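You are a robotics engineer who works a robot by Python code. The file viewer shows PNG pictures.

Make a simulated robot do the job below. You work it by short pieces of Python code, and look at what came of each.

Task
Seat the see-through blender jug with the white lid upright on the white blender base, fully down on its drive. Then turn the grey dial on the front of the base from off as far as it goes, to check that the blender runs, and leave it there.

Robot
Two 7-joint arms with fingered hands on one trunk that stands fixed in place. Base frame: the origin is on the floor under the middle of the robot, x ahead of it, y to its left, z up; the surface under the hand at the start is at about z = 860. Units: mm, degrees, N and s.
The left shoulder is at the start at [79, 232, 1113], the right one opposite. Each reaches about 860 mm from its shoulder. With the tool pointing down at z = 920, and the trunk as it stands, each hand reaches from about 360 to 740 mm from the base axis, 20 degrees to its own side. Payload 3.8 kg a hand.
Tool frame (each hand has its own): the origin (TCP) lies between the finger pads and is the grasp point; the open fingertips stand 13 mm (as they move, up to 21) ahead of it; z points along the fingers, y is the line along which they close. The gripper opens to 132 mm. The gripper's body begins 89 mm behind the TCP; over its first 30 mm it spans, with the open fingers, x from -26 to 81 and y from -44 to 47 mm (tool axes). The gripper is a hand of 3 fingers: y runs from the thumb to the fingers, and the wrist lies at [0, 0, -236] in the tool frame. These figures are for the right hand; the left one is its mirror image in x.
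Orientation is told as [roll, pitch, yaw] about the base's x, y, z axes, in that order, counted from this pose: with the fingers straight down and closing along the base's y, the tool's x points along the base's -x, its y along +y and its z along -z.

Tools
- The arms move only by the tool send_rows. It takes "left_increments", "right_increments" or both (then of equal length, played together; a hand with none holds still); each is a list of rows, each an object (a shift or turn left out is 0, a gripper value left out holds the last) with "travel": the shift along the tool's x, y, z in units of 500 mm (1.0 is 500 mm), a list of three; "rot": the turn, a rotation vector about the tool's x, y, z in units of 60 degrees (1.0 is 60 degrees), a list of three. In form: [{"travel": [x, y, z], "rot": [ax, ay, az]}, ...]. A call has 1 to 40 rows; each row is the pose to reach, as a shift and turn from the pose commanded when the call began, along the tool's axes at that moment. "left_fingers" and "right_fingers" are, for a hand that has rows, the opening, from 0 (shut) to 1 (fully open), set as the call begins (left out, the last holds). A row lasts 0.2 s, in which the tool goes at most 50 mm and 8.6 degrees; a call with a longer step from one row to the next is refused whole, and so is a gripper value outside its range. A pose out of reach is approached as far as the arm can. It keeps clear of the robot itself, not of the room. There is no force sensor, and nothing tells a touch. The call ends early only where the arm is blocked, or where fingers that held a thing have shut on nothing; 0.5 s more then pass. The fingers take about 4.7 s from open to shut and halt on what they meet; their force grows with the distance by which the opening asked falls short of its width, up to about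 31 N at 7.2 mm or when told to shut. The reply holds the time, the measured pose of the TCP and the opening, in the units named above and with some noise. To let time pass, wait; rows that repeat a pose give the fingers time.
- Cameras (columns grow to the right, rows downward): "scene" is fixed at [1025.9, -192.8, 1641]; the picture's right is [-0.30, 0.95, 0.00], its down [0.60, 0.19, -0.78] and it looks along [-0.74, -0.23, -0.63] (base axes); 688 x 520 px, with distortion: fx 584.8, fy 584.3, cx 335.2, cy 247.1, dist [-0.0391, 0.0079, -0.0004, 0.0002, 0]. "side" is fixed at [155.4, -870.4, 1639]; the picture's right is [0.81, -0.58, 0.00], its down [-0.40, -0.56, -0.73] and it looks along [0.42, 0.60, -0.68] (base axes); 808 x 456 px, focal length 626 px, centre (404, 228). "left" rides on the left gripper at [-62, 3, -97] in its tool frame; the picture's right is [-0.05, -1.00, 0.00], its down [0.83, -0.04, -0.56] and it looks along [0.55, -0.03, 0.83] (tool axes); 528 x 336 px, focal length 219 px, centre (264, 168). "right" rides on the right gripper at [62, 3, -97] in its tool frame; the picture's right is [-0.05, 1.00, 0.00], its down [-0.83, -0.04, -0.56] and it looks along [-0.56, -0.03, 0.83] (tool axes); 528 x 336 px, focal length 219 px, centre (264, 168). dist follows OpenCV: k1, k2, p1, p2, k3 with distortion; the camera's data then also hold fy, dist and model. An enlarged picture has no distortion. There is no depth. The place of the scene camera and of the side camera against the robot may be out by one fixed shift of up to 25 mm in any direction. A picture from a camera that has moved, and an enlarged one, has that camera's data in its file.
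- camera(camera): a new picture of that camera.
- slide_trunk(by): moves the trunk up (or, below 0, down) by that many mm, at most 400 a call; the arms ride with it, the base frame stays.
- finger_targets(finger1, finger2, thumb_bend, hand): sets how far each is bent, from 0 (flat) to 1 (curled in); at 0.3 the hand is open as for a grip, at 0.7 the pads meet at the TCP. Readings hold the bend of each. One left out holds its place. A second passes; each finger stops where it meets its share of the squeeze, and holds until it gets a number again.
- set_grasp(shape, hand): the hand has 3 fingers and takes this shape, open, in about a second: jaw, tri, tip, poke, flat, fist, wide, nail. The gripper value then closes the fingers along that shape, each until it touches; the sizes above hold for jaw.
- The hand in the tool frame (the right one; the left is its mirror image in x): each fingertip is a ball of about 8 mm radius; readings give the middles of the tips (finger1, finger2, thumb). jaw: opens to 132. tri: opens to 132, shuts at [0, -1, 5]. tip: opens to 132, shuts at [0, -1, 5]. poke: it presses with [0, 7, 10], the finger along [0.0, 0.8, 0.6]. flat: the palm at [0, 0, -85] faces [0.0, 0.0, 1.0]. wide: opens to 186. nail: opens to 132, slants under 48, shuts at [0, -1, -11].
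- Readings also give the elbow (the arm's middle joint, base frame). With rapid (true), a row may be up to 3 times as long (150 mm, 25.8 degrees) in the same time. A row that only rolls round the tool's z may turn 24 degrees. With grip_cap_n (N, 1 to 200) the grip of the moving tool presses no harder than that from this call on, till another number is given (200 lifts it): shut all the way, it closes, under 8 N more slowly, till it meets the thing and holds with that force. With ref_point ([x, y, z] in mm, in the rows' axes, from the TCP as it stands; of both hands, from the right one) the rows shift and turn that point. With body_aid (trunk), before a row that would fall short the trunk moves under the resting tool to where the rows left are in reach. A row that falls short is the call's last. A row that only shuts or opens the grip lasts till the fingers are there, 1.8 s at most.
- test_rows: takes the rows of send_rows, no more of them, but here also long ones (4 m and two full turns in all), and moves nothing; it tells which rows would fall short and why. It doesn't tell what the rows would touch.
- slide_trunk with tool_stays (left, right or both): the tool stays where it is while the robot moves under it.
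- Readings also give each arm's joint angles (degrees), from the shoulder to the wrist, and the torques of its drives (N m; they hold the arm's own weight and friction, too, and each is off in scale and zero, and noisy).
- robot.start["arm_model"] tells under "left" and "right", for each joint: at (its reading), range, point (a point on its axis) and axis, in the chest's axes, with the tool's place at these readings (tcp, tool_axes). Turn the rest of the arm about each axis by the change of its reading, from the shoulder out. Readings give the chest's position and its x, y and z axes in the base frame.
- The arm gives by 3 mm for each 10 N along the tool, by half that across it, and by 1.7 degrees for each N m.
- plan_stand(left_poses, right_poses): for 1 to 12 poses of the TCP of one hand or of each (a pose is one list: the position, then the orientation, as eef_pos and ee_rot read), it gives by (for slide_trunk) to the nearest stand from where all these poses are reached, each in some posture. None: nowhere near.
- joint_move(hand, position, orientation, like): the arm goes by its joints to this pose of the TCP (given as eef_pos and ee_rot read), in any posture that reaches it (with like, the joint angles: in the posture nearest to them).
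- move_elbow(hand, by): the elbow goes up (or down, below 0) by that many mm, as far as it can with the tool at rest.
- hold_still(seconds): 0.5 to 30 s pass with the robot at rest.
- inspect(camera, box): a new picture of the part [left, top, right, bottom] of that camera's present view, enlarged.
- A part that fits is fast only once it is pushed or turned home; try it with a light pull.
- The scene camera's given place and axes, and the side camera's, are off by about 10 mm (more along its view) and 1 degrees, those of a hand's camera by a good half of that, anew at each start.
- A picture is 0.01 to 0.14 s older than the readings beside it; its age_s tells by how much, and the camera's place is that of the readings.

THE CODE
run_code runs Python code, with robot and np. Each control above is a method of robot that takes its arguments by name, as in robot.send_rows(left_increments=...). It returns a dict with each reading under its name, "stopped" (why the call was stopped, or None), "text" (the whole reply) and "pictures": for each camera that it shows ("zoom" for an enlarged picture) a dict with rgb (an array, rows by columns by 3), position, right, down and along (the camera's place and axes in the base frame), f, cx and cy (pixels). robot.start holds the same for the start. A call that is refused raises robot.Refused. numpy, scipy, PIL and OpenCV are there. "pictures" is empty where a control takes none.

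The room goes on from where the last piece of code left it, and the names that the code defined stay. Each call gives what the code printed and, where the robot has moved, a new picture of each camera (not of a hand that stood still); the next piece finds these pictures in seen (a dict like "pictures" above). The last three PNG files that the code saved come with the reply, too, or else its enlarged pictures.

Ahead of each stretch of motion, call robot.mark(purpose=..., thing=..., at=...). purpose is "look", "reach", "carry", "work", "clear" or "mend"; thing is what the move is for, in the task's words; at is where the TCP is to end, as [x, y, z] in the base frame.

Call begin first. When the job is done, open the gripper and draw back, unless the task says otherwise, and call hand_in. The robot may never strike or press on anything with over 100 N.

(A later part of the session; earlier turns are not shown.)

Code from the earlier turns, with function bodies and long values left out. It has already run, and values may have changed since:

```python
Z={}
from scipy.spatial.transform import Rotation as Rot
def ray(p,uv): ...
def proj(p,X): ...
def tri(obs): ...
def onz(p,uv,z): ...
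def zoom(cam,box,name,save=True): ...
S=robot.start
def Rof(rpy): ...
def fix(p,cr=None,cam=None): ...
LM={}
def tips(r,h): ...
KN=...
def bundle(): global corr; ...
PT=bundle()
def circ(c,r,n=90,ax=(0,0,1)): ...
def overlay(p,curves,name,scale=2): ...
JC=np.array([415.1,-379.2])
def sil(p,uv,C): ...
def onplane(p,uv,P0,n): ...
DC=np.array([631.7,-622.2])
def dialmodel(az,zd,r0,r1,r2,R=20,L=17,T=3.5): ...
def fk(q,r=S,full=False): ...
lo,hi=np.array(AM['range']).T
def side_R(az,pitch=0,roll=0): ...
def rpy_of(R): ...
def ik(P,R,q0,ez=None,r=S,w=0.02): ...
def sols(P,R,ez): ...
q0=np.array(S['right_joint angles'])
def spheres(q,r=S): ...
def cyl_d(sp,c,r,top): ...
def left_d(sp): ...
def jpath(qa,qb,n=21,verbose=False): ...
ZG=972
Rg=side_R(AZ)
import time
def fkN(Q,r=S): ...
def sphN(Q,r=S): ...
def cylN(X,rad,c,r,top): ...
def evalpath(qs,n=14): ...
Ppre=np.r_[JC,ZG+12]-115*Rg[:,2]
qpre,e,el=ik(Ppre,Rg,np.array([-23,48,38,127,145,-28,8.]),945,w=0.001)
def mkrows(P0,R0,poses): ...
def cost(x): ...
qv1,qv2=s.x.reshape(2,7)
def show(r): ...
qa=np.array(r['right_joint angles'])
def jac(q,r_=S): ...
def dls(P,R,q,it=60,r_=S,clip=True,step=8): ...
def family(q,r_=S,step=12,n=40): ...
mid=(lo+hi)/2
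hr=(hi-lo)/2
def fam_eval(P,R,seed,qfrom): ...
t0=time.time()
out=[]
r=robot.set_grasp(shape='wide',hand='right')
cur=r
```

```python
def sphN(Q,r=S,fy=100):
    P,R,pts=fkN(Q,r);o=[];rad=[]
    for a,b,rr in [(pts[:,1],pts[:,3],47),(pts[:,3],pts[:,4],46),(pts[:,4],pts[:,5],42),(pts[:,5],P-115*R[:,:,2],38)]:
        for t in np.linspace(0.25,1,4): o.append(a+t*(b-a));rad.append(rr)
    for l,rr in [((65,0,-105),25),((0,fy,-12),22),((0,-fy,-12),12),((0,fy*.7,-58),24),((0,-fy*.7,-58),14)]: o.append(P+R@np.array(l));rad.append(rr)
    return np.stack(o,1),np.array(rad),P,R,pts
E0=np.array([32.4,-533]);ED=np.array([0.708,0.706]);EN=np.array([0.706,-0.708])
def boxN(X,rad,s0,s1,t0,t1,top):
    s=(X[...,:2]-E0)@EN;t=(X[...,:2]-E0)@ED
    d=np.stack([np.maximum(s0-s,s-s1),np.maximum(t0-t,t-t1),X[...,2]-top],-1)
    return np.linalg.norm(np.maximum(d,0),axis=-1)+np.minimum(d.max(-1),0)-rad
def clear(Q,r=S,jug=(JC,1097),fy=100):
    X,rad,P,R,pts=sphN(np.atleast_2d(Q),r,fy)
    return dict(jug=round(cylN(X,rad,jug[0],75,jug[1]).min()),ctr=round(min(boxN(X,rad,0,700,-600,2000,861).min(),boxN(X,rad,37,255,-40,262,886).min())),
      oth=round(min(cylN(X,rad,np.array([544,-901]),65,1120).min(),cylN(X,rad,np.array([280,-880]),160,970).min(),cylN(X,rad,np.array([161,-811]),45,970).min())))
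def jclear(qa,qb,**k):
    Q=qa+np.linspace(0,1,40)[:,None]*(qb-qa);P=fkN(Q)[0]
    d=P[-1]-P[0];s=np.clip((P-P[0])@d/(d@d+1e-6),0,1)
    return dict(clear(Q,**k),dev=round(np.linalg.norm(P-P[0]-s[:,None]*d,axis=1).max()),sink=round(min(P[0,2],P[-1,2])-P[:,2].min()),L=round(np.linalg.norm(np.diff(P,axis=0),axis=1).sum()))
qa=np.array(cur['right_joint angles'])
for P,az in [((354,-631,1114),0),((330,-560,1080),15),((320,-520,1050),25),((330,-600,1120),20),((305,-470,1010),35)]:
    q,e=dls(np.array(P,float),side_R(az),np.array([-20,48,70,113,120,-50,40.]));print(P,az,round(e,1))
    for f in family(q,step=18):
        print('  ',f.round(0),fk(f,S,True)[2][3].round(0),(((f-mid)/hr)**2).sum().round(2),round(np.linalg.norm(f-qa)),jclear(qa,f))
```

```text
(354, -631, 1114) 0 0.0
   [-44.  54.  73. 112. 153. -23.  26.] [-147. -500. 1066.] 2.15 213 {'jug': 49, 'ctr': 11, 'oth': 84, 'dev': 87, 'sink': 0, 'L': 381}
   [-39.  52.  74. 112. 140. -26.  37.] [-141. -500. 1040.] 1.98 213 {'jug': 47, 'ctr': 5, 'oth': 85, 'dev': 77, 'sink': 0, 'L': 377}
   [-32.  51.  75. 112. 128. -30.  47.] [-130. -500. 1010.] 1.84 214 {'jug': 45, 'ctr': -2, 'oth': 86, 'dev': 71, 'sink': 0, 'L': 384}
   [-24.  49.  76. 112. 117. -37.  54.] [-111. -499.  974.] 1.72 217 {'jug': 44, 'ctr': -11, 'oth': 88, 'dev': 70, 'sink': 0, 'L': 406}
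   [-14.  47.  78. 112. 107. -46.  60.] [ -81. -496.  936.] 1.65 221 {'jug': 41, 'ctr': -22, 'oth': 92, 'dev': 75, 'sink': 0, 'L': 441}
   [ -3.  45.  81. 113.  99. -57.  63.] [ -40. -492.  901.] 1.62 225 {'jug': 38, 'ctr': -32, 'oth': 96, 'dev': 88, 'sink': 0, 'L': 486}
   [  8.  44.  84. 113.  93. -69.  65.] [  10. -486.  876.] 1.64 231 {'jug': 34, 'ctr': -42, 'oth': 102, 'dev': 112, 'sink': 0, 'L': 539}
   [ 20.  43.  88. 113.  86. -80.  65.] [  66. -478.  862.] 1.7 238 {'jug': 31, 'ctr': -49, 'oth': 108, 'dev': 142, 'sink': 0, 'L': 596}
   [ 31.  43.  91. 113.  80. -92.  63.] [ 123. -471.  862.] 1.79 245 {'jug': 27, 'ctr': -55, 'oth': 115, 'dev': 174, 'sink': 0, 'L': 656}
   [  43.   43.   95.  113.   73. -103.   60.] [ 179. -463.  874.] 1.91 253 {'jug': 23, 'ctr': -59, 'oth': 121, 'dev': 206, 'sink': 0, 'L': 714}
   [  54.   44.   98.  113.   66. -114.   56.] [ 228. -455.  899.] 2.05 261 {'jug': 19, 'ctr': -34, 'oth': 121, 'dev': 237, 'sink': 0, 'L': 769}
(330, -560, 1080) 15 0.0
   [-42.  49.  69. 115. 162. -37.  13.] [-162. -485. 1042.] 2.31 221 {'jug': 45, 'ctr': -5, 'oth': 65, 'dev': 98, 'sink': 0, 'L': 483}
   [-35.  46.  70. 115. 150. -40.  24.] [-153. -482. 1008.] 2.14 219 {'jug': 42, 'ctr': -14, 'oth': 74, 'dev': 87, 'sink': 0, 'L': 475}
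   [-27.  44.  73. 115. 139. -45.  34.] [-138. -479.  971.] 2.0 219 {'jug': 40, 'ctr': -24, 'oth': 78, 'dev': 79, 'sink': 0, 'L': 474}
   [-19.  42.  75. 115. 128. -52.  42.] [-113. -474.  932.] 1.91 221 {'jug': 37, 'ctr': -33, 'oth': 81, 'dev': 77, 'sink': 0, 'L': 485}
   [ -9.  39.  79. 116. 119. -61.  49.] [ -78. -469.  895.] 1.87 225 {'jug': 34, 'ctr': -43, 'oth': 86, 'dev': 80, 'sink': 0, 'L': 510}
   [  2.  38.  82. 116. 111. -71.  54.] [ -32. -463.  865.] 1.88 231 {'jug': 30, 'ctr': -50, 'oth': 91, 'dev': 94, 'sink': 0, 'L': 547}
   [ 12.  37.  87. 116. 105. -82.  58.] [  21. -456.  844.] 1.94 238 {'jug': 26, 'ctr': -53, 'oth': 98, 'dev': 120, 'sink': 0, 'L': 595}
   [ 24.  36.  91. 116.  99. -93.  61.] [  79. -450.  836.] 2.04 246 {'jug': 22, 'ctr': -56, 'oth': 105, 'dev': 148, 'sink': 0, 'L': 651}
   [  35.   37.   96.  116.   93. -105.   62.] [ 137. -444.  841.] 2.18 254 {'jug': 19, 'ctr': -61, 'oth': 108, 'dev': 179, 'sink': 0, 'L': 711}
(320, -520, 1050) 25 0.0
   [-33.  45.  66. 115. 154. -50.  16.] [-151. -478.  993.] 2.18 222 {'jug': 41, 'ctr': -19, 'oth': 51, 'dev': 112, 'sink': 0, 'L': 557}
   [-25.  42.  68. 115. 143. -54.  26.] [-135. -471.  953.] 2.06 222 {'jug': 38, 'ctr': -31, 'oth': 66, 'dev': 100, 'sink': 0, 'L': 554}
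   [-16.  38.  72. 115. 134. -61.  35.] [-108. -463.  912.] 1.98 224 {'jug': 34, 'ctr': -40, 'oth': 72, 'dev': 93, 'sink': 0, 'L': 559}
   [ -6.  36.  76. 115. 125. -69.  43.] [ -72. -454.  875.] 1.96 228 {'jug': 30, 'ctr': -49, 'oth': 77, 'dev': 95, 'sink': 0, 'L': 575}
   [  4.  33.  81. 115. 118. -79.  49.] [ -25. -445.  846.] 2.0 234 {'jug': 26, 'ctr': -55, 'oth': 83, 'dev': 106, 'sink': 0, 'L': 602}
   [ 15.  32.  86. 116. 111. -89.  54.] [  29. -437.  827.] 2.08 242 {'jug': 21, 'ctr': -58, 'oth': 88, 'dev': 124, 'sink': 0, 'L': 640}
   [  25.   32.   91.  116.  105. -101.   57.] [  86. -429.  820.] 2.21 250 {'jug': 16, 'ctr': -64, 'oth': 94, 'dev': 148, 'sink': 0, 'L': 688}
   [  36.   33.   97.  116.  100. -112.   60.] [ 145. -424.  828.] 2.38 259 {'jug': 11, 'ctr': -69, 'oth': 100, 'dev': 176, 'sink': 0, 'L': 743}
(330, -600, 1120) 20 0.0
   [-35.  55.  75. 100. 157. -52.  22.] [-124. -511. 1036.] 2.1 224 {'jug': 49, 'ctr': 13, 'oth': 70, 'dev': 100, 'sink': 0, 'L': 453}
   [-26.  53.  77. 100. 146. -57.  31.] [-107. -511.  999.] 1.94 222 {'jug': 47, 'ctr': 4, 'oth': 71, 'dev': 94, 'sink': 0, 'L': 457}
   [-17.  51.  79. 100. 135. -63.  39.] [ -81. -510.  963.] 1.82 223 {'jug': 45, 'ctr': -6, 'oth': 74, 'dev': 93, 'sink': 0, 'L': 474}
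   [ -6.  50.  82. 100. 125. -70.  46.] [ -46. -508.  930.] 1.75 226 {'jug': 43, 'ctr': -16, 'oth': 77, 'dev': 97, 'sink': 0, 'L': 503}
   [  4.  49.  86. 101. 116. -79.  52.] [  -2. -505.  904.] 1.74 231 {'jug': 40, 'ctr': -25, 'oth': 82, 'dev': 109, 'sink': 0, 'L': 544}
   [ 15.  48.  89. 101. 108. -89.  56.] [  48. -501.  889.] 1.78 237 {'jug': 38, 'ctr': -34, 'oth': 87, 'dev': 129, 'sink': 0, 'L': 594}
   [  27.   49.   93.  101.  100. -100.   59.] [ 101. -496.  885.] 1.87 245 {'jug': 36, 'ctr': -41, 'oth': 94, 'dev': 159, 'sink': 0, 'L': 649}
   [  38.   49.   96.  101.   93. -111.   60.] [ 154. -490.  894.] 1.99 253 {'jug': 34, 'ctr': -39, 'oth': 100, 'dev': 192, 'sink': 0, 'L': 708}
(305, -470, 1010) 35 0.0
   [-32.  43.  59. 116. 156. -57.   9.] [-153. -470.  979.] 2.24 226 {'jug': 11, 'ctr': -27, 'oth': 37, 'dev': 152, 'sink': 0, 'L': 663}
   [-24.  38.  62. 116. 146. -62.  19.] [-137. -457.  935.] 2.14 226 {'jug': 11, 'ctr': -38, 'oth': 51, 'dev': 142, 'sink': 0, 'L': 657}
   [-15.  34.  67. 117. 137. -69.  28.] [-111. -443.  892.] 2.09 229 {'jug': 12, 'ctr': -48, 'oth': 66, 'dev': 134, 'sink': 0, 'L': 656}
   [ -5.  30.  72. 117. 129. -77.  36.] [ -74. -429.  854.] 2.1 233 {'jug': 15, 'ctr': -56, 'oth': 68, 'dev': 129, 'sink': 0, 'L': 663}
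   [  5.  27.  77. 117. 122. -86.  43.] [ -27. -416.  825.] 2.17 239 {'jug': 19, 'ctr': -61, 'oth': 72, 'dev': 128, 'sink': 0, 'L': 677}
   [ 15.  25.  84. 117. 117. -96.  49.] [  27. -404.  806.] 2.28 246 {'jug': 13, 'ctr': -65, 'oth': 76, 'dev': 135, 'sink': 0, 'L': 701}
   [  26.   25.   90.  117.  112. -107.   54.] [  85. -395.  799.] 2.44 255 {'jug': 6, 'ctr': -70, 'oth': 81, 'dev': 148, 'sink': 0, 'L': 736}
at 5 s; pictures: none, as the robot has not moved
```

```python
S2=dict(S);S2['chest position']=(np.array(S['chest position'])+[0,0,85]).tolist()
def famshow(P,R,seed,r_,qfrom=None,jug=(JC,1097),fy=100,step=20):
    q,e=dls(np.array(P,float),R,np.array(seed,float),r_=r_,it=200)
    if e>1: print('  no ik',q.round(0),e);return
    for f in family(q,r_,step=step):
        print('  ',f.round(0),fk(f,r_,True)[2][3].round(0),(((f-mid)/hr)**2).sum().round(2),jclear(qfrom,f,r=r_) if qfrom is not None else clear(f,r_,jug,fy))
for nm,r_ in (('now',S),('up85',S2)):
    print('=====',nm)
    for P,az in [((370,-740,1200),-10),((340,-680,1160),10),((340,-600,1160),10)]:
        print('swing',P,az);famshow(P,side_R(az),[-20,58,70,100,120,-50,40.],r_,qa)
    print('pre');famshow(Ppre,Rg,qpre,r_)
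    print('grasp');famshow([*JC,ZG],Rg,qpre,r_)
    print('base');famshow([*DC,ZG+124],side_R(5),[14,74,50,85,90,-40,60],r_,jug=(DC,1221))
```

```text
941.] 1.0 {'jug': -8, 'ctr': 18, 'oth': 110}
   [ 81.  36.  81.  80.  36. -90.  28.] [ 347. -376.  971.] 1.15 {'jug': -8, 'ctr': 63, 'oth': 110}
   [ 91.  35.  89.  80.  25. -95.  19.] [ 370. -358. 1008.] 1.3 {'jug': -8, 'ctr': 100, 'oth': 110}
   [100.  36.  98.  80.  13. -98.  10.] [ 383. -347. 1051.] 1.45 {'jug': -8, 'ctr': 142, 'oth': 110}
   [109.  38. 107.  80.   1. -99.   0.] [ 389. -344. 1096.] 1.59 {'jug': -8, 'ctr': 168, 'oth': 110}
   [117.  41. 115.  80. -11. -98. -10.] [ 385. -347. 1141.] 1.73 {'jug': -8, 'ctr': 181, 'oth': 110}
   [126.  46. 123.  79. -23. -95. -19.] [ 372. -358. 1183.] 1.85 {'jug': -8, 'ctr': 183, 'oth': 110}
   [134.  51. 131.  79. -35. -91. -28.] [ 351. -375. 1221.] 1.98 {'jug': -8, 'ctr': 183, 'oth': 110}
   [142.  58. 138.  79. -46. -84. -36.] [ 322. -398. 1251.] 2.12 {'jug': -8, 'ctr': 183, 'oth': 110}
   [149.  66. 146.  78. -56. -76. -43.] [ 287. -425. 1270.] 2.28 {'jug': -8, 'ctr': 183, 'oth': 110}
===== up85
swing (370, -740, 1200) -10
   [  63.   53.  100.   95.   45. -109.   38.] [ 253. -476. 1038.] 1.59 {'jug': 39, 'ctr': 105, 'oth': 146, 'dev': 229, 'sink': 0, 'L': 719}
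   [  51.   51.   96.   95.   56. -100.   45.] [ 210. -483. 1006.] 1.48 {'jug': 46, 'ctr': 73, 'oth': 140, 'dev': 200, 'sink': 0, 'L': 669}
   [ 39.  50.  92.  95.  66. -90.  51.] [ 160. -492.  985.] 1.38 {'jug': 51, 'ctr': 52, 'oth': 135, 'dev': 170, 'sink': 0, 'L': 612}
   [ 27.  50.  88.  95.  75. -78.  55.] [ 104. -501.  978.] 1.29 {'jug': 57, 'ctr': 46, 'oth': 132, 'dev': 142, 'sink': 0, 'L': 553}
   [ 14.  51.  84.  95.  84. -67.  58.] [  48. -510.  986.] 1.25 {'jug': 63, 'ctr': 58, 'oth': 130, 'dev': 117, 'sink': 0, 'L': 493}
   [  2.  53.  80.  95.  93. -55.  58.] [  -4. -517. 1009.] 1.24 {'jug': 69, 'ctr': 72, 'oth': 129, 'dev': 100, 'sink': 0, 'L': 438}
   [-10.  55.  76.  95. 103. -44.  56.] [ -45. -523. 1042.] 1.29 {'jug': 75, 'ctr': 87, 'oth': 129, 'dev': 91, 'sink': 0, 'L': 389}
   [-21.  57.  74.  94. 115. -34.  51.] [ -75. -526. 1079.] 1.39 {'jug': 79, 'ctr': 99, 'oth': 131, 'dev': 89, 'sink': 0, 'L': 353}
   [-29.  60.  72.  94. 128. -28.  43.] [ -92. -527. 1113.] 1.54 {'jug': 83, 'ctr': 110, 'oth': 133, 'dev': 94, 'sink': 0, 'L': 332}
   [-36.  61.  71.  94. 143. -23.  32.] [-101. -528. 1141.] 1.72 {'jug': 86, 'ctr': 117, 'oth': 135, 'dev': 104, 'sink': 0, 'L': 325}
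   [-42.  63.  70.  94. 158. -21.  20.] [-105. -528. 1165.] 1.92 {'jug': 88, 'ctr': 123, 'oth': 136, 'dev': 116, 'sink': 0, 'L': 329}
swing (340, -680, 1160) 10
   [-32.  57.  68.  89. 157. -49.  14.] [-108. -519. 1112.] 1.88 {'jug': 80, 'ctr': 101, 'oth': 107, 'dev': 123, 'sink': 0, 'L': 438}
   [-23.  54.  71.  89. 144. -53.  24.] [ -93. -516. 1074.] 1.7 {'jug': 75, 'ctr': 89, 'oth': 112, 'dev': 109, 'sink': 0, 'L': 433}
   [-14.  52.  75.  90. 131. -59.  32.] [ -68. -512. 1038.] 1.57 {'jug': 70, 'ctr': 76, 'oth': 111, 'dev': 101, 'sink': 0, 'L': 439}
   [ -3.  49.  79.  90. 119. -68.  39.] [ -32. -507. 1005.] 1.51 {'jug': 65, 'ctr': 64, 'oth': 112, 'dev': 99, 'sink': 0, 'L': 459}
   [  8.  48.  85.  90. 108. -78.  43.] [  13. -501.  980.] 1.51 {'jug': 60, 'ctr': 52, 'oth': 113, 'dev': 105, 'sink': 0, 'L': 496}
   [ 19.  48.  90.  90.  97. -89.  46.] [  65. -496.  967.] 1.56 {'jug': 55, 'ctr': 41, 'oth': 116, 'dev': 119, 'sink': 0, 'L': 546}
   [  31.   48.   96.   90.   87. -100.   46.] [ 119. -491.  969.] 1.66 {'jug': 52, 'ctr': 36, 'oth': 119, 'dev': 141, 'sink': 0, 'L': 604}
   [  42.   50.  101.   90.   77. -111.   45.] [ 170. -487.  984.] 1.78 {'jug': 49, 'ctr': 51, 'oth': 123, 'dev': 169, 'sink': 0, 'L': 664}
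swing (340, -600, 1160) 10
   [-36.  49.  69. 110. 152. -37.  21.] [-145. -491. 1102.] 2.04 {'jug': 70, 'ctr': 78, 'oth': 128, 'dev': 93, 'sink': 0, 'L': 449}
   [-28.  46.  71. 110. 138. -42.  32.] [-131. -488. 1063.] 1.87 {'jug': 66, 'ctr': 66, 'oth': 128, 'dev': 83, 'sink': 0, 'L': 446}
   [-18.  44.  74. 110. 126. -49.  41.] [-106. -482. 1023.] 1.76 {'jug': 60, 'ctr': 54, 'oth': 129, 'dev': 78, 'sink': 0, 'L': 455}
   [ -8.  41.  78. 111. 116. -59.  48.] [ -69. -476.  983.] 1.71 {'jug': 53, 'ctr': 41, 'oth': 131, 'dev': 80, 'sink': 0, 'L': 482}
   [  4.  39.  82. 111. 107. -70.  53.] [ -19. -469.  951.] 1.72 {'jug': 46, 'ctr': 28, 'oth': 134, 'dev': 90, 'sink': 0, 'L': 525}
   [ 16.  38.  87. 111.  99. -82.  56.] [  40. -461.  931.] 1.79 {'jug': 39, 'ctr': 17, 'oth': 138, 'dev': 110, 'sink': 0, 'L': 579}
   [ 28.  38.  92. 111.  91. -95.  57.] [ 102. -454.  927.] 1.91 {'jug': 32, 'ctr': 8, 'oth': 144, 'dev': 140, 'sink': 0, 'L': 642}
   [  40.   39.   98.  111.   84. -108.   57.] [ 164. -448.  939.] 2.06 {'jug': 25, 'ctr': 6, 'oth': 150, 'dev': 176, 'sink': 0, 'L': 707}
pre
   [-28.  41.  40. 112. 155. -54.  -8.] [-143. -462. 1034.] 2.0 {'jug': 65, 'ctr': 56, 'oth': 135}
   [-21.  34.  45. 112. 143. -59.   2.] [-134. -436.  992.] 1.92 {'jug': 65, 'ctr': 54, 'oth': 135}
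   [-14.  27.  51. 112. 133. -67.  11.] [-115. -408.  950.] 1.91 {'jug': 65, 'ctr': 44, 'oth': 135}
   [ -6.  21.  58. 113. 124. -76.  19.] [ -82. -380.  912.] 1.96 {'jug': 65, 'ctr': 31, 'oth': 135}
   [  4.  15.  67. 113. 116. -86.  25.] [ -38. -354.  881.] 2.08 {'jug': 65, 'ctr': 19, 'oth': 135}
   [ 14.  12.  76. 113. 110. -98.  30.] [  14. -333.  862.] 2.24 {'jug': 65, 'ctr': 10, 'oth': 135}
   [  25.   10.   86.  113.  104. -109.   34.] [  71. -317.  854.] 2.44 {'jug': 65, 'ctr': 2, 'oth': 135}
grasp
   [-18.  54.  23. 116. 162. -33. -17.] [ -71. -508. 1033.] 1.82 {'jug': -8, 'ctr': 44, 'oth': 168}
   [-15.  47.  26. 116. 148. -36.  -5.] [ -75. -488. 1004.] 1.66 {'jug': -8, 'ctr': 44, 'oth': 168}
   [-11.  40.  30. 116. 135. -41.   6.] [ -73. -463.  971.] 1.57 {'jug': -8, 'ctr': 37, 'oth': 168}
   [ -6.  33.  35. 117. 124. -48.  15.] [ -63. -431.  935.] 1.55 {'jug': -8, 'ctr': 24, 'oth': 168}
   [  0.  24.  41. 117. 114. -58.  22.] [ -42. -393.  901.] 1.61 {'jug': -8, 'ctr': 12, 'oth': 168}
   [  8.  16.  49. 117. 106. -70.  26.] [  -9. -353.  873.] 1.73 {'jug': -8, 'ctr': 2, 'oth': 168}
   [ 16.   9.  57. 118.  99. -82.  29.] [  33. -314.  854.] 1.92 {'jug': -8, 'ctr': -4, 'oth': 168}
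   [ 26.   4.  67. 118.  93. -94.  30.] [  82. -281.  848.] 2.14 {'jug': -8, 'ctr': -7, 'oth': 168}
   [  36.    1.   77.  118.   87. -105.   30.] [ 134. -255.  852.] 2.38 {'jug': -8, 'ctr': -8, 'oth': 168}
base
   [ 18.  78.  13.  76. 160. -17.   5.] [ 110. -554. 1096.] 1.11 {'jug': -8, 'ctr': 159, 'oth': 110}
   [ 20.  74.  16.  76. 145. -19.  17.] [ 113. -550. 1079.] 0.93 {'jug': -8, 'ctr': 146, 'oth': 110}
   [ 22.  70.  21.  76. 130. -22.  27.] [ 117. -542. 1059.] 0.78 {'jug': -8, 'ctr': 126, 'oth': 108}
   [ 25.  65.  26.  76. 115. -27.  35.] [ 126. -530. 1034.] 0.67 {'jug': -8, 'ctr': 101, 'oth': 105}
   [ 30.  58.  33.  76. 101. -35.  40.] [ 142. -512. 1007.] 0.61 {'jug': -8, 'ctr': 74, 'oth': 104}
   [ 36.  51.  41.  77.  89. -44.  41.] [ 167. -487.  983.] 0.61 {'jug': -8, 'ctr': 50, 'oth': 107}
   [ 43.  45.  50.  77.  78. -54.  40.] [ 200. -458.  967.] 0.67 {'jug': -8, 'ctr': 34, 'oth': 110}
   [ 51.  39.  59.  77.  68. -64.  36.] [ 236. -428.  963.] 0.77 {'jug': -8, 'ctr': 30, 'oth': 110}
   [ 60.  35.  69.  78.  58. -73.  31.] [ 274. -400.  972.] 0.9 {'jug': -8, 'ctr': 39, 'oth': 110}
   [ 69.  32.  79.  78.  48. -81.  25.] [ 309. -376.  993.] 1.04 {'jug': -8, 'ctr': 69, 'oth': 110}
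   [ 78.  31.  89.  78.  38. -88.  18.] [ 339. -358. 1024.] 1.2 {'jug': -8, 'ctr': 108, 'oth': 110}
   [ 86.  32.  99.  78.  26. -94.   9.] [ 362. -348. 1061.] 1.36 {'jug': -8, 'ctr': 140, 'oth': 110}
   [ 95.  34. 108.  78.  15. -97.   0.] [ 378. -344. 1103.] 1.51 {'jug': -8, 'ctr': 168, 'oth': 110}
   [103.  37. 117.  77.   3. -98.  -9.] [ 385. -348. 1146.] 1.65 {'jug': -8, 'ctr': 181, 'oth': 110}
   [111.  42. 126.  77.  -9. -98. -19.] [ 383. -359. 1188.] 1.78 {'jug': -8, 'ctr': 183, 'oth': 110}
   [118.  47. 134.  77. -21. -95. -28.] [ 373. -375. 1227.] 1.91 {'jug': -8, 'ctr': 183, 'oth': 110}
   [124.  54. 143.  76. -33. -91. -37.] [ 354. -397. 1261.] 2.04 {'jug': -8, 'ctr': 183, 'oth': 110}
at 5 s; pictures: none, as the robot has not moved
```

```python
r=robot.slide_trunk(by=85);show(r);cur=r
print(r['chest axes'],r['trunk travel left (down, up)'],r['left_eef_pos'])
qa=np.array(cur['right_joint angles']);print(fk(qa,cur,True)[0],fk(qa,cur,True)[2][1])
for P,az in [((340,-600,1160),10),((325,-560,1110),22),((310,-510,1060),30)]:
    print('swing',P,az);famshow(P,side_R(az),[-20,58,70,100,120,-50,40.],cur,qa)
```

```text
{'stopped': None, 'clock': 7.0, 'right_eef_pos': [370.0, -805.4, 1361.5], 'right_ee_rot': [-49.5, 3.9, 10.6], 'right_opening': 185.9, 'right_bend': [0.02, 0.02, 0.0], 'right_fingertips': [[12.2, 101.5, -12.9], [-12.0, 102.1, -13.4], [0.0, -101.9, -16.1]], 'right_joint angles': [108.9, 54.1, 56.7, 45.3, 102.5, 82.3, -1.2], 'right_joint torques': [14.41, 1.31, -4.54, 2.57, -0.04, -0.89, -0.13], 'right_elbow': [268.8, -409.6, 1322.0], 'chest position': [-14.9, -0.3, 1182.0]}
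[[0.9908, 0.0, -0.1352], [0.0, 1.0, 0.0001], [0.1352, -0.0001, 0.9908]] [-479.0, 3.0] [305.2, -21.7, 1268.9]
[ 369.94100034 -806.1036586  1362.21478744] [  27.46686407 -235.23025288 1202.23648072]
swing (340, -600, 1160) 10
   [  32.   33.   88.  109.   75. -106.   52.] [ 148. -430.  952.] 1.91 {'jug': 24, 'ctr': 25, 'oth': 161, 'dev': 128, 'sink': 0, 'L': 622}
   [ 21.  34.  82. 109.  83. -94.  54.] [  90. -443.  937.] 1.76 {'jug': 31, 'ctr': 27, 'oth': 154, 'dev': 114, 'sink': 0, 'L': 593}
   [  9.  37.  76. 109.  91. -81.  55.] [  30. -457.  937.] 1.64 {'jug': 39, 'ctr': 34, 'oth': 149, 'dev': 108, 'sink': 0, 'L': 571}
   [ -2.  40.  70. 108.  99. -69.  54.] [ -28. -473.  953.] 1.57 {'jug': 48, 'ctr': 44, 'oth': 146, 'dev': 110, 'sink': 0, 'L': 562}
   [-13.  45.  65. 108. 108. -57.  50.] [ -78. -487.  983.] 1.55 {'jug': 57, 'ctr': 56, 'oth': 144, 'dev': 118, 'sink': 0, 'L': 565}
   [-23.  49.  62. 108. 118. -46.  45.] [-116. -499. 1020.] 1.6 {'jug': 66, 'ctr': 69, 'oth': 144, 'dev': 130, 'sink': 0, 'L': 579}
   [-32.  54.  59. 107. 130. -38.  37.] [-141. -509. 1060.] 1.71 {'jug': 72, 'ctr': 82, 'oth': 146, 'dev': 142, 'sink': 0, 'L': 596}
   [-40.  58.  58. 107. 143. -33.  26.] [-156. -515. 1096.] 1.87 {'jug': 78, 'ctr': 93, 'oth': 147, 'dev': 152, 'sink': 0, 'L': 612}
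   [-47.  61.  57. 107. 157. -29.  15.] [-164. -519. 1127.] 2.07 {'jug': 82, 'ctr': 102, 'oth': 149, 'dev': 160, 'sink': 0, 'L': 625}
swing (325, -560, 1110) 22
   [-43.  59.  49. 104. 163. -43.   3.] [-162. -515. 1106.] 2.09 {'jug': 77, 'ctr': 95, 'oth': 134, 'dev': 128, 'sink': 0, 'L': 627}
   [-36.  54.  52. 104. 150. -46.  14.] [-153. -506. 1067.] 1.89 {'jug': 72, 'ctr': 81, 'oth': 134, 'dev': 120, 'sink': 0, 'L': 609}
   [-28.  49.  55. 104. 137. -52.  24.] [-136. -494. 1027.] 1.75 {'jug': 64, 'ctr': 67, 'oth': 129, 'dev': 110, 'sink': 0, 'L': 592}
   [-20.  43.  59. 105. 125. -60.  33.] [-108. -479.  987.] 1.67 {'jug': 55, 'ctr': 53, 'oth': 125, 'dev': 101, 'sink': 0, 'L': 579}
   [-10.  38.  64. 105. 115. -70.  39.] [ -68. -463.  953.] 1.66 {'jug': 46, 'ctr': 41, 'oth': 123, 'dev': 93, 'sink': 0, 'L': 573}
   [  0.  34.  71. 105. 106. -81.  43.] [ -18. -446.  928.] 1.72 {'jug': 37, 'ctr': 32, 'oth': 123, 'dev': 89, 'sink': 0, 'L': 577}
   [ 11.  31.  78. 106.  98. -93.  46.] [  39. -430.  917.] 1.83 {'jug': 27, 'ctr': 25, 'oth': 125, 'dev': 90, 'sink': 0, 'L': 593}
   [  22.   29.   85.  106.   90. -105.   47.] [  98. -417.  921.] 1.98 {'jug': 20, 'ctr': 21, 'oth': 129, 'dev': 97, 'sink': 0, 'L': 618}
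swing (310, -510, 1060) 30
   [-42.  56.  42. 106. 163. -49.  -4.] [-166. -505. 1084.] 2.1 {'jug': 47, 'ctr': 84, 'oth': 111, 'dev': 106, 'sink': 0, 'L': 684}
   [-35.  49.  45. 106. 150. -53.   7.] [-159. -490. 1043.] 1.93 {'jug': 47, 'ctr': 68, 'oth': 108, 'dev': 99, 'sink': 0, 'L': 661}
   [-28.  43.  49. 106. 138. -59.  17.] [-143. -472. 1001.] 1.82 {'jug': 47, 'ctr': 53, 'oth': 105, 'dev': 91, 'sink': 0, 'L': 641}
   [-19.  37.  55. 107. 127. -67.  25.] [-115. -451.  961.] 1.78 {'jug': 45, 'ctr': 40, 'oth': 102, 'dev': 83, 'sink': 0, 'L': 627}
   [-10.  31.  61. 107. 118. -76.  32.] [ -74. -430.  927.] 1.81 {'jug': 34, 'ctr': 26, 'oth': 101, 'dev': 78, 'sink': 0, 'L': 621}
   [ -0.  26.  69. 107. 109. -88.  37.] [ -24. -409.  903.] 1.9 {'jug': 23, 'ctr': 17, 'oth': 101, 'dev': 77, 'sink': 0, 'L': 624}
   [ 10.  23.  77. 108. 102. -99.  40.] [  32. -392.  892.] 2.04 {'jug': 14, 'ctr': 11, 'oth': 103, 'dev': 80, 'sink': 0, 'L': 636}
   [  21.   21.   86.  108.   95. -112.   42.] [  91. -378.  896.] 2.22 {'jug': 6, 'ctr': 10, 'oth': 106, 'dev': 85, 'sink': 0, 'L': 657}
at 7 s; pictures: scene, right, left, side
```

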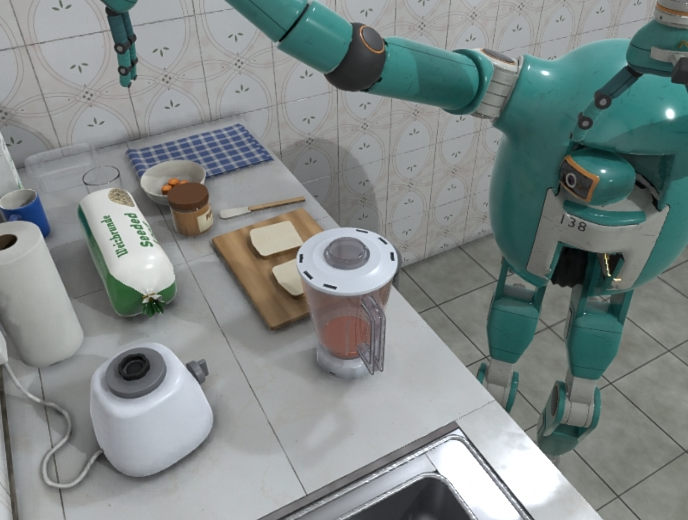

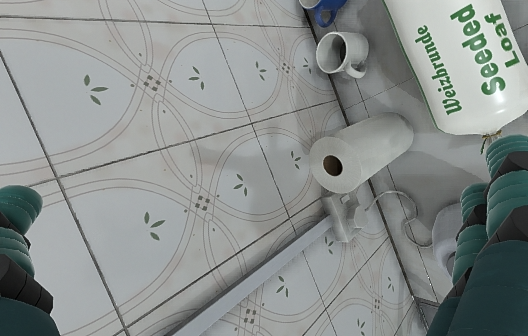

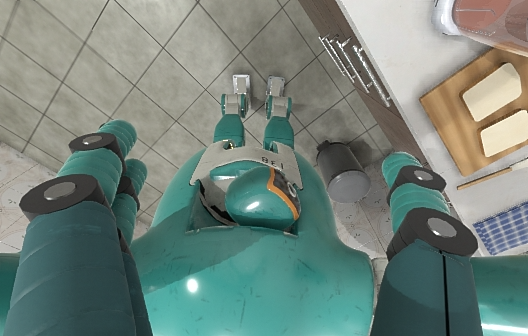

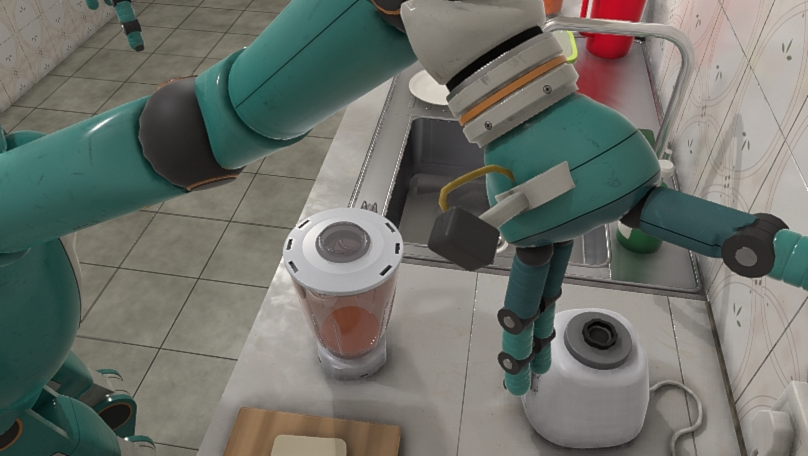

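```python
P=np.array([315,-528,1078.]);R=side_R(28)
q,e=dls(P,R,np.array([-28,45,52,105,138,-57,20.]),r_=cur);print(q.round(0),jclear(qa,q,r=cur))
r=robot.joint_move(hand='right',position=P.tolist(),orientation=[0,90,28-180.0] if np.allclose(Rof([0,90,28-180.0]),R,atol=1e-6) else rpy_of(R).tolist(),like=q.tolist());show(r);cur=r
cmdP,cmdR=P,R
print(Rof(r['right_ee_rot']).round(3),R.round(3))
```

```text
[-27.  45.  51. 105. 138. -58.  19.] {'jug': 59, 'ctr': 58, 'oth': 113, 'dev': 97, 'sink': 0, 'L': 621}
{'stopped': None, 'clock': 13.4, 'right_eef_pos': [315.9, -528.3, 1077.3], 'right_ee_rot': [-83.8, 90.0, 123.9], 'right_opening': 185.9, 'right_bend': [0.02, 0.02, 0.0], 'right_fingertips': [[12.2, 101.5, -12.9], [-12.0, 102.1, -13.4], [0.0, -101.9, -16.1]], 'right_joint angles': [-63.3, 74.1, 40.8, 103.3, 22.4, 49.5, 146.2], 'right_joint torques': [-2.41, 4.23, 5.42, 0.5, 0.34, 0.54, -0.04], 'right_elbow': [-145.0, -535.5, 1206.4], 'chest position': [-14.9, -0.3, 1181.6]}
[[ 0.     0.465  0.885]
 [-0.    -0.885  0.465]
 [ 1.    -0.     0.   ]] [[ 0.     0.469  0.883]
 [ 0.    -0.883  0.469]
 [ 1.     0.     0.   ]]
at 13 s; pictures: scene, right, side
```

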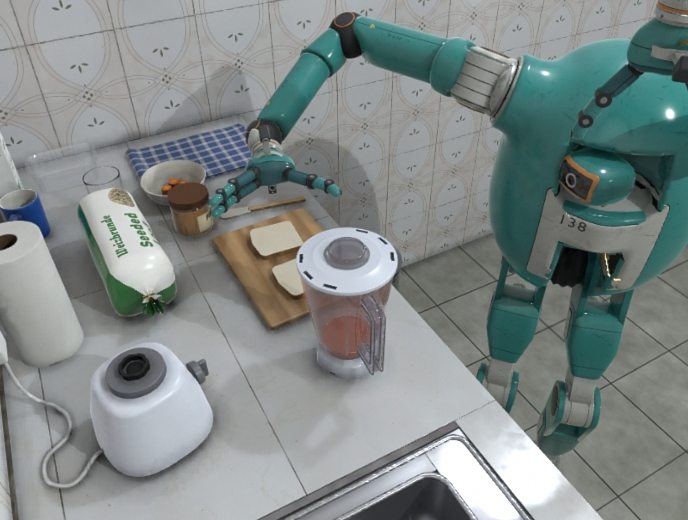

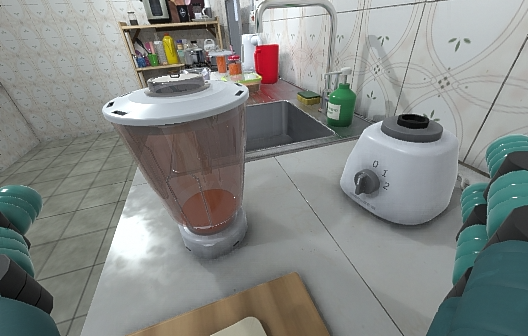

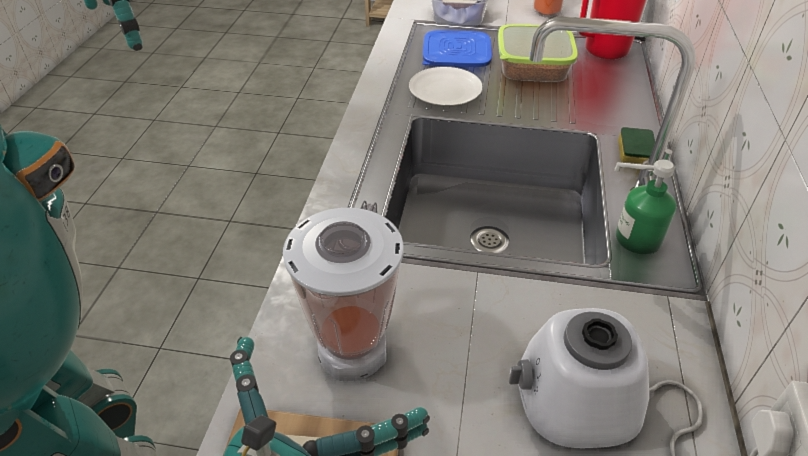

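```python
zoom('right',[335,105,470,230],'r2_base');zoom('right',[95,60,310,285],'r2_jug');zoom('side',[215,325,445,456],'si2_h')
T2=tips(cur,'right');print(proj(fix(Z['si2_h']),T2).round(0))
cs=[circ([*DC,1006.5],21),circ([*DC,995.5],41),circ([*DC,985],41)]+dialmodel(148,922.5,76.5,88,101.5,R=19)
overlay(fix(Z['r2_base']),cs,'o1',3)
overlay(fix(Z['r2_jug']),[circ([*JC,1078],74),circ([*JC,861.4],50.5),circ([*JC,1097],28),PT['b1'][None]],'o2',3)
overlay(fix(Z['si2_h']),[T2],'o3',1)
```

```text
[[715. 315.]
 [715. 362.]
 [115.  72.]]
at 13 s; pictures: o1.png, o2.png, o3.png
```

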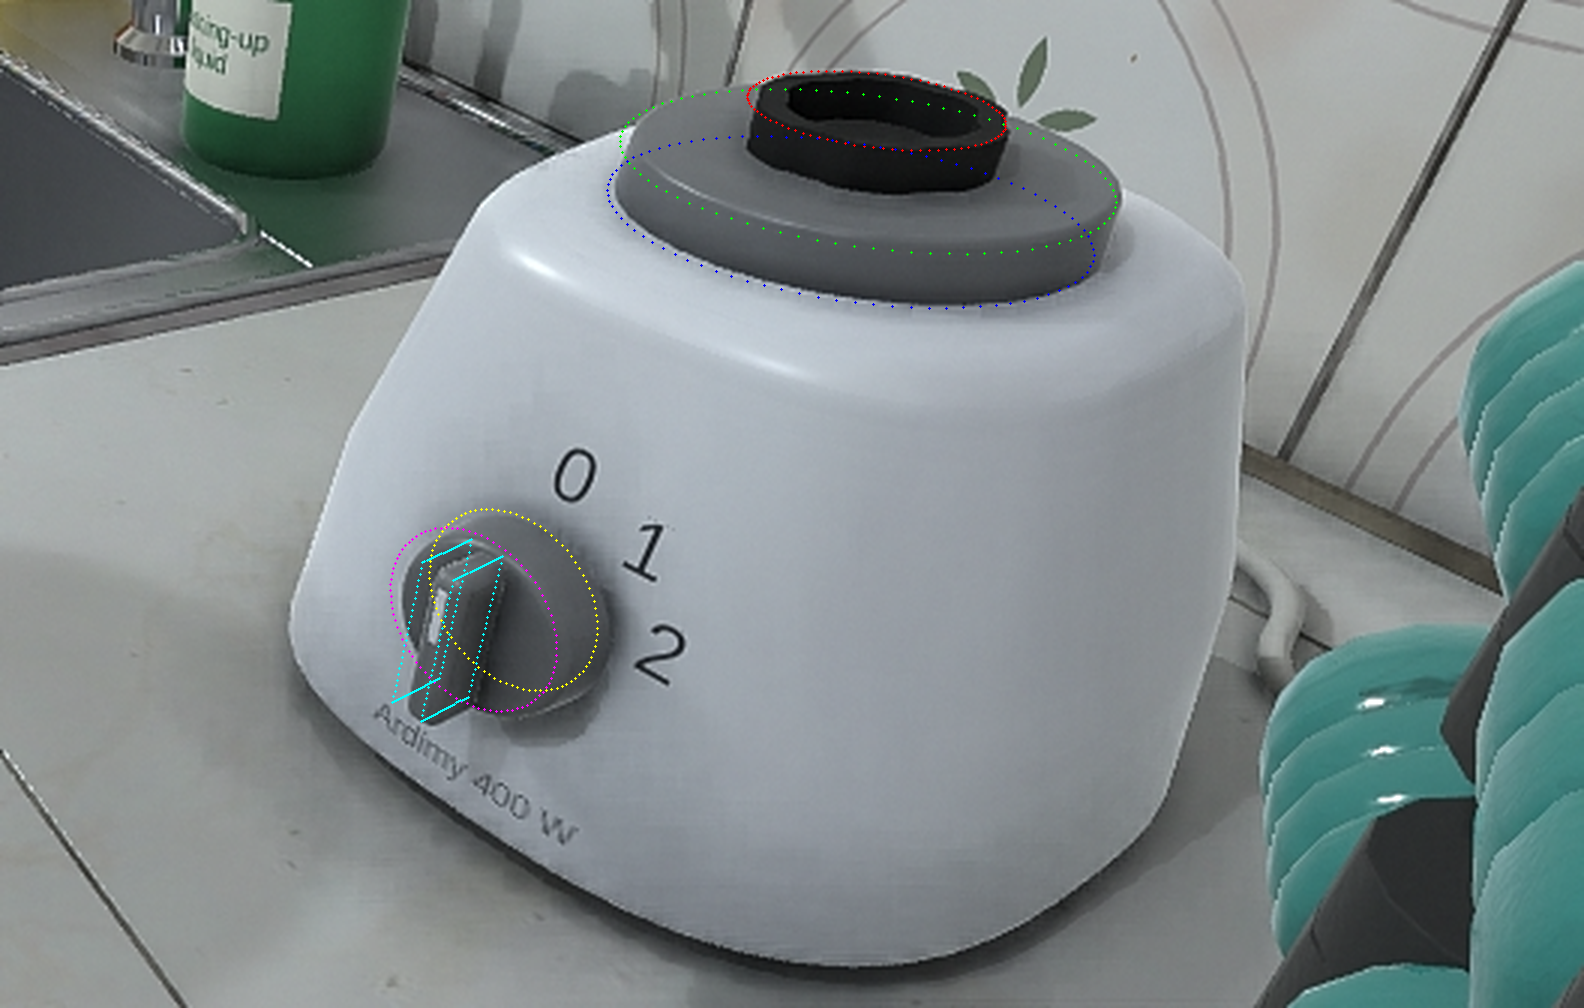

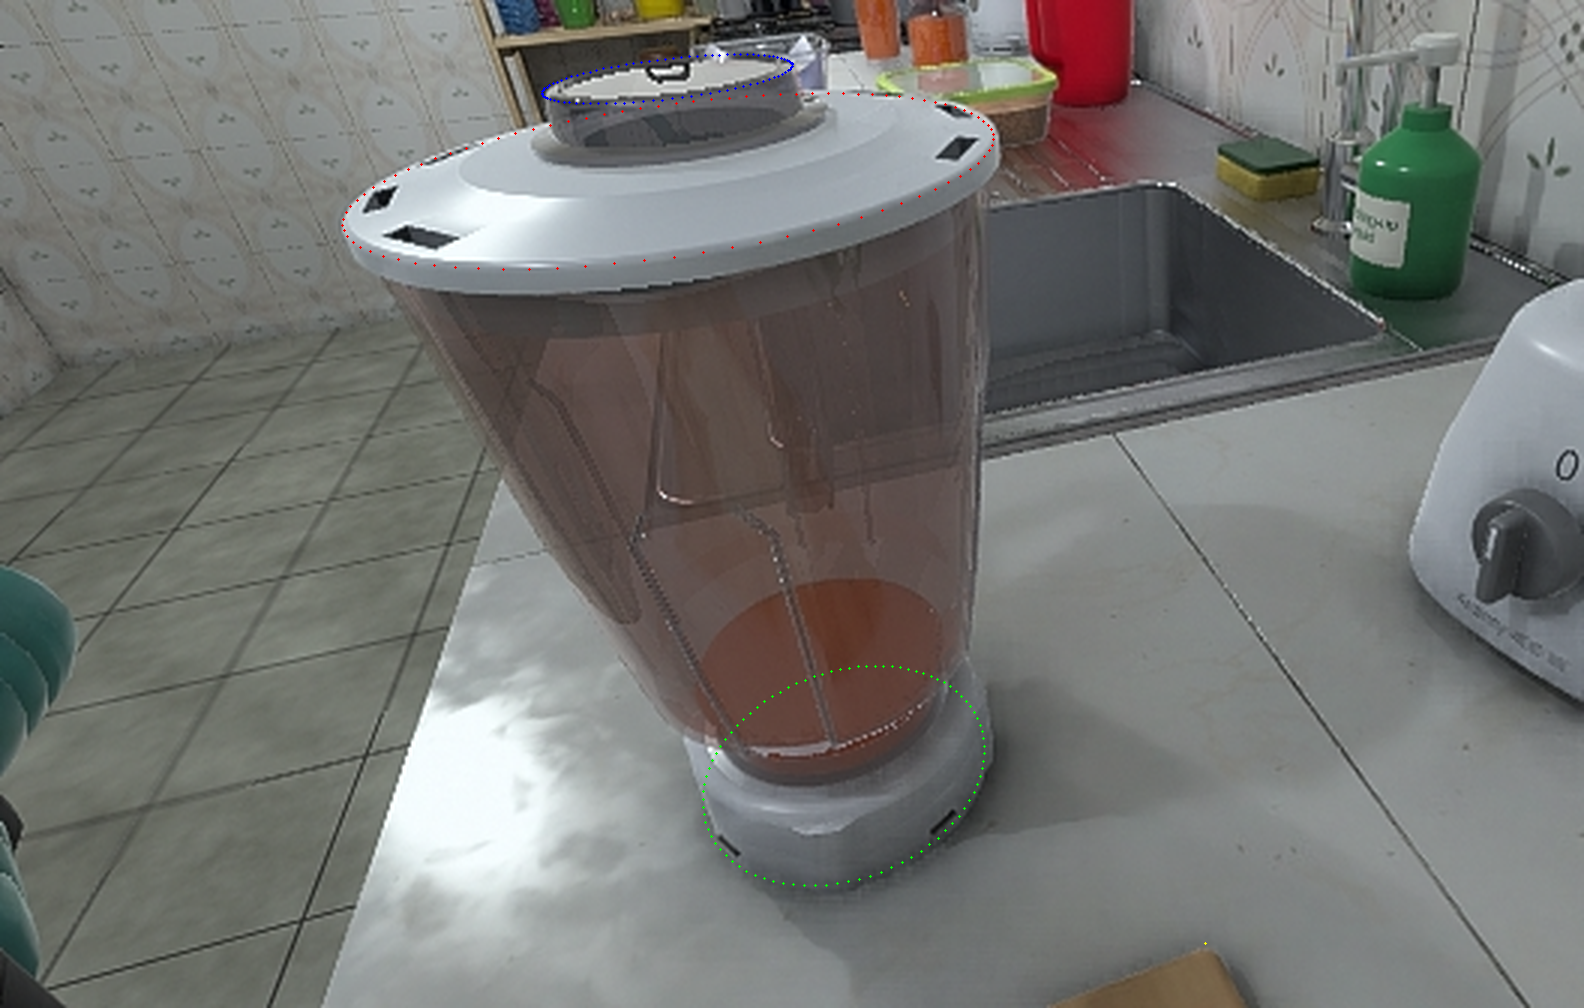

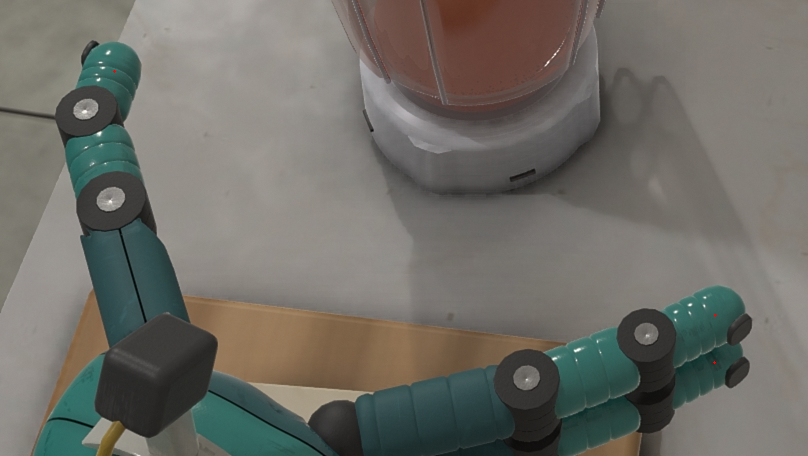

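```python
import io,contextlib
LM['drive'].append(('r2_base',(882/3,111/3)))
LM['n0']=[('si_dial',(464,125)),('r_dial',(235,251)),('r2_base',(574/3,475/3))]
LM['n1']=[('si_dial',(473,241)),('r_dial',(186,210)),('r2_base',(650/3,549/3))]
LM['n2']=[('si_dial',(451,345)),('r_dial',(173,158)),('r2_base',(661/3,654/3))]
LM['mark']=[('si_dial',(256,199)),('r_dial',(290,133)),('r2_base',(437/3,617/3))]
LM['slot0'].append(('r2_jug',(957/3,148/3)));LM['slot5'].append(('r2_jug',(422/3,237/3)));LM['slot4'].append(('r2_jug',(380/3,198/3)))
LM['b1'].append(('r2_jug',(1210/3,949/3)));LM['c_seam1'].append(('r2_jug',(1114/3,434/3)))
LM['collar']=[('si2_h',(523,176)),('r2_jug',(943/3,822/3))]
KN+=[('si2_h',(114,68),T2[2]),('si2_h',(718,313),T2[0])]
PT=bundle()
JC=np.mean([PT['slot%d'%i] for i in range(6)],0)[:2];DC=PT['drive'][:2];print(JC,DC)
def U(az): return side_R(az)[:,2]
AZ=35;AZB=-5;ZG=975
Pg=np.r_[JC,ZG]+3*U(AZ);Pb=np.r_[DC,ZG+124]+3*U(AZB);Pd=np.r_[DC,922]-102*U(-32)
poses=[(Pg-125*U(AZ)+[0,0,15],side_R(AZ)),(Pg,side_R(AZ)),(Pg+[0,0,50],side_R(AZ)),(Pg+[60,-70,160],side_R(18)),(Pb+[0,0,45],side_R(AZB)),(Pb,side_R(AZB)),(Pb-110*U(AZB),side_R(AZB)),(Pd-45*U(-32),side_R(-32,5)),(Pd,side_R(-32,5)),(Pd,side_R(-32,5,90))]
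print(robot.test_rows(right_increments=mkrows(cmdP,cmdR,poses))['text'])
q=np.array(cur['right_joint angles'])
for P,R in poses:
    q,e=dls(P,R,q,r_=cur,it=300,step=3);print(q.round(0),round(e,1),fk(q,cur,True)[2][3].round(0),clear(q,cur))
```

```text
slot0 [ 435.5 -443.3 1080.7] [[-0.1, -0.1], [-0.0, 0.2], [0.1, 0.1], [-0.1, -0.0]]
slot1 [ 467.6 -421.  1080.8] [[0.0, -0.1], [0.0, 0.2], [0.1, 0.2]]
slot2 [ 481.9 -384.3 1081.1] [[-0.1, 0.1], [0.3, -0.1], [0.2, -0.5]]
slot3 [ 394.4 -315.9 1080.8] [[0.2, -0.1], [-0.2, 0.1], [-0.2, 0.3]]
slot4 [ 362.  -338.  1080.8] [[0.1, -0.0], [-0.1, 0.0], [-0.1, 0.1], [0.1, -0.0]]
slot5 [ 348.  -374.6 1080.6] [[-0.2, 0.2], [-0.1, 0.0], [-0.0, 0.1], [-0.3, -0.2]]
drive [ 631.4 -623.3 1006.2] [[-0.2, 0.0], [-0.6, 0.5], [-0.2, 0.7], [-0.3, 0.1]]
b1 [ 399.4 -524.7  871.6] [[-0.3, 0.2], [-0.5, 0.2], [-0.2, 0.2], [-0.2, -0.2]]
b2 [ 241.  -377.   870.2] [[0.6, -0.1], [-0.2, 0.6]]
b3 [  39.8 -595.3  873.2] [[0.1, 0.6], [0.2, 0.5]]
c_seam1 [ 670.1 -364.4  860.6] [[-0.4, -0.1], [0.4, -0.0], [0.8, -0.6], [0.2, -0.0]]
c_sinkc [ 492.4 -184.8  860.6] [[0.5, -0.0], [-0.5, 0.0]]
c_cross [ 268.6 -766.9  860.6] [[0.1, 0.3], [-0.1, -0.1]]
drain [ 858.4 -201.2  700.8] [[-0.1, 0.1], [0.0, 0.1]]
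c_edge [  31.8 -533.1  860.3] [[0.2, -1.3], [0.1, -0.9]]
n0 [ 573.3 -587.2  949.5] [[0.0, -0.3], [0.2, -0.3], [0.4, 0.0]]
n1 [ 562.7 -602.   942.5] [[0.2, -0.6], [-0.4, -0.2], [-0.2, 0.4]]
n2 [ 554.7 -608.3  925.8] [[0.1, -0.3], [0.1, -0.2], [0.2, 0.2]]
mark [ 545.2 -569.7  929.8] [[0.2, -0.1], [0.2, -0.5], [0.1, -0.2]]
collar [ 404.2 -429.3  868.9] [[-0.1, -0.1], [0.1, 0.1]]
sc_rh [-0.5  0.3]
sc_rh [ 1.7 -0. ]
sc_rh [1.2 0.5]
sc_lh [-1.2 -1.3]
sc_lh [-0.3  0.5]
si_h [ 0.2 -0.2]
si_h [-0.7 -0.1]
si_h [ 0.1 -1.1]
si_h [ 1.1 -0.2]
r_t [ 0.7 -0.1]
r_f [-0.3 -0.7]
r_f [0.8 0.6]
left0 [-0.1 -1.2]
left0 [0.1 0.7]
left0 [-0.   0.1]
si2_h [0.3 0.5]
si2_h [-0.9 -0.1]
{'scene': array([-2.92, 17.71, -8.81,  0.15, -0.71,  0.93]), 'side': array([ 0.2 ,  5.98,  7.17, -0.24,  0.14, -0.27]), 'right': array([ 6.19, -3.82, 10.02,  0.7 , -0.11,  0.11]), 'left': array([ 1.18, -1.9 ,  0.94, -0.27,  0.24,  0.12])} zc 860.5417858122677
[ 414.91517419 -379.53358068] [ 631.42091566 -623.31802165]
every row is in reach
right fingertips at the last pose, as now bent (base frame): [[520.0, -568.0, 822.0], [533.0, -548.0, 822.0], [539.0, -566.0, 1025.0]]
[-48.  73.  18. 107.  19.  48. 135.] 0.0 [-125. -542. 1155.] {'jug': 71, 'ctr': 62, 'oth': 134}
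[-20.  73.  -1. 109.  20.  30. 133.] 0.0 [ -48. -552. 1095.] {'jug': -10, 'ctr': 47, 'oth': 169}
[-26.  78.   9. 114.  24.  27. 135.] 0.0 [ -53. -558. 1129.] {'jug': -10, 'ctr': 97, 'oth': 176}
[-27.  82.  28. 116.  32.   5. 141.] 0.0 [ -43. -563. 1156.] {'jug': 17, 'ctr': 207, 'oth': 216}
[ 28.  82. -17.  75.  33.  -1. 140.] 0.0 [ 104. -552. 1144.] {'jug': 115, 'ctr': 210, 'oth': 107}
[ 25.  76. -14.  73.  30.   1. 137.] 0.0 [ 106. -545. 1109.] {'jug': 107, 'ctr': 169, 'oth': 105}
[ -8.  73.  18.  96.  28.  -4. 136.] 0.0 [  -7. -555. 1092.] {'jug': 81, 'ctr': 157, 'oth': 106}
[  6.  17.  20. 106. -22. -30. 128.] 0.0 [  26. -347.  873.] {'jug': -20, 'ctr': -18, 'oth': 122}
[ 12.  21.  21.  97. -22. -28. 128.] 0.0 [  64. -363.  883.] {'jug': -21, 'ctr': -29, 'oth': 126}
[ 23.   2.  44.  97.   8. -25. 164.] 0.0 [ 117. -264.  873.] {'jug': -21, 'ctr': -60, 'oth': 157}
at 13 s; pictures: scene, side
```

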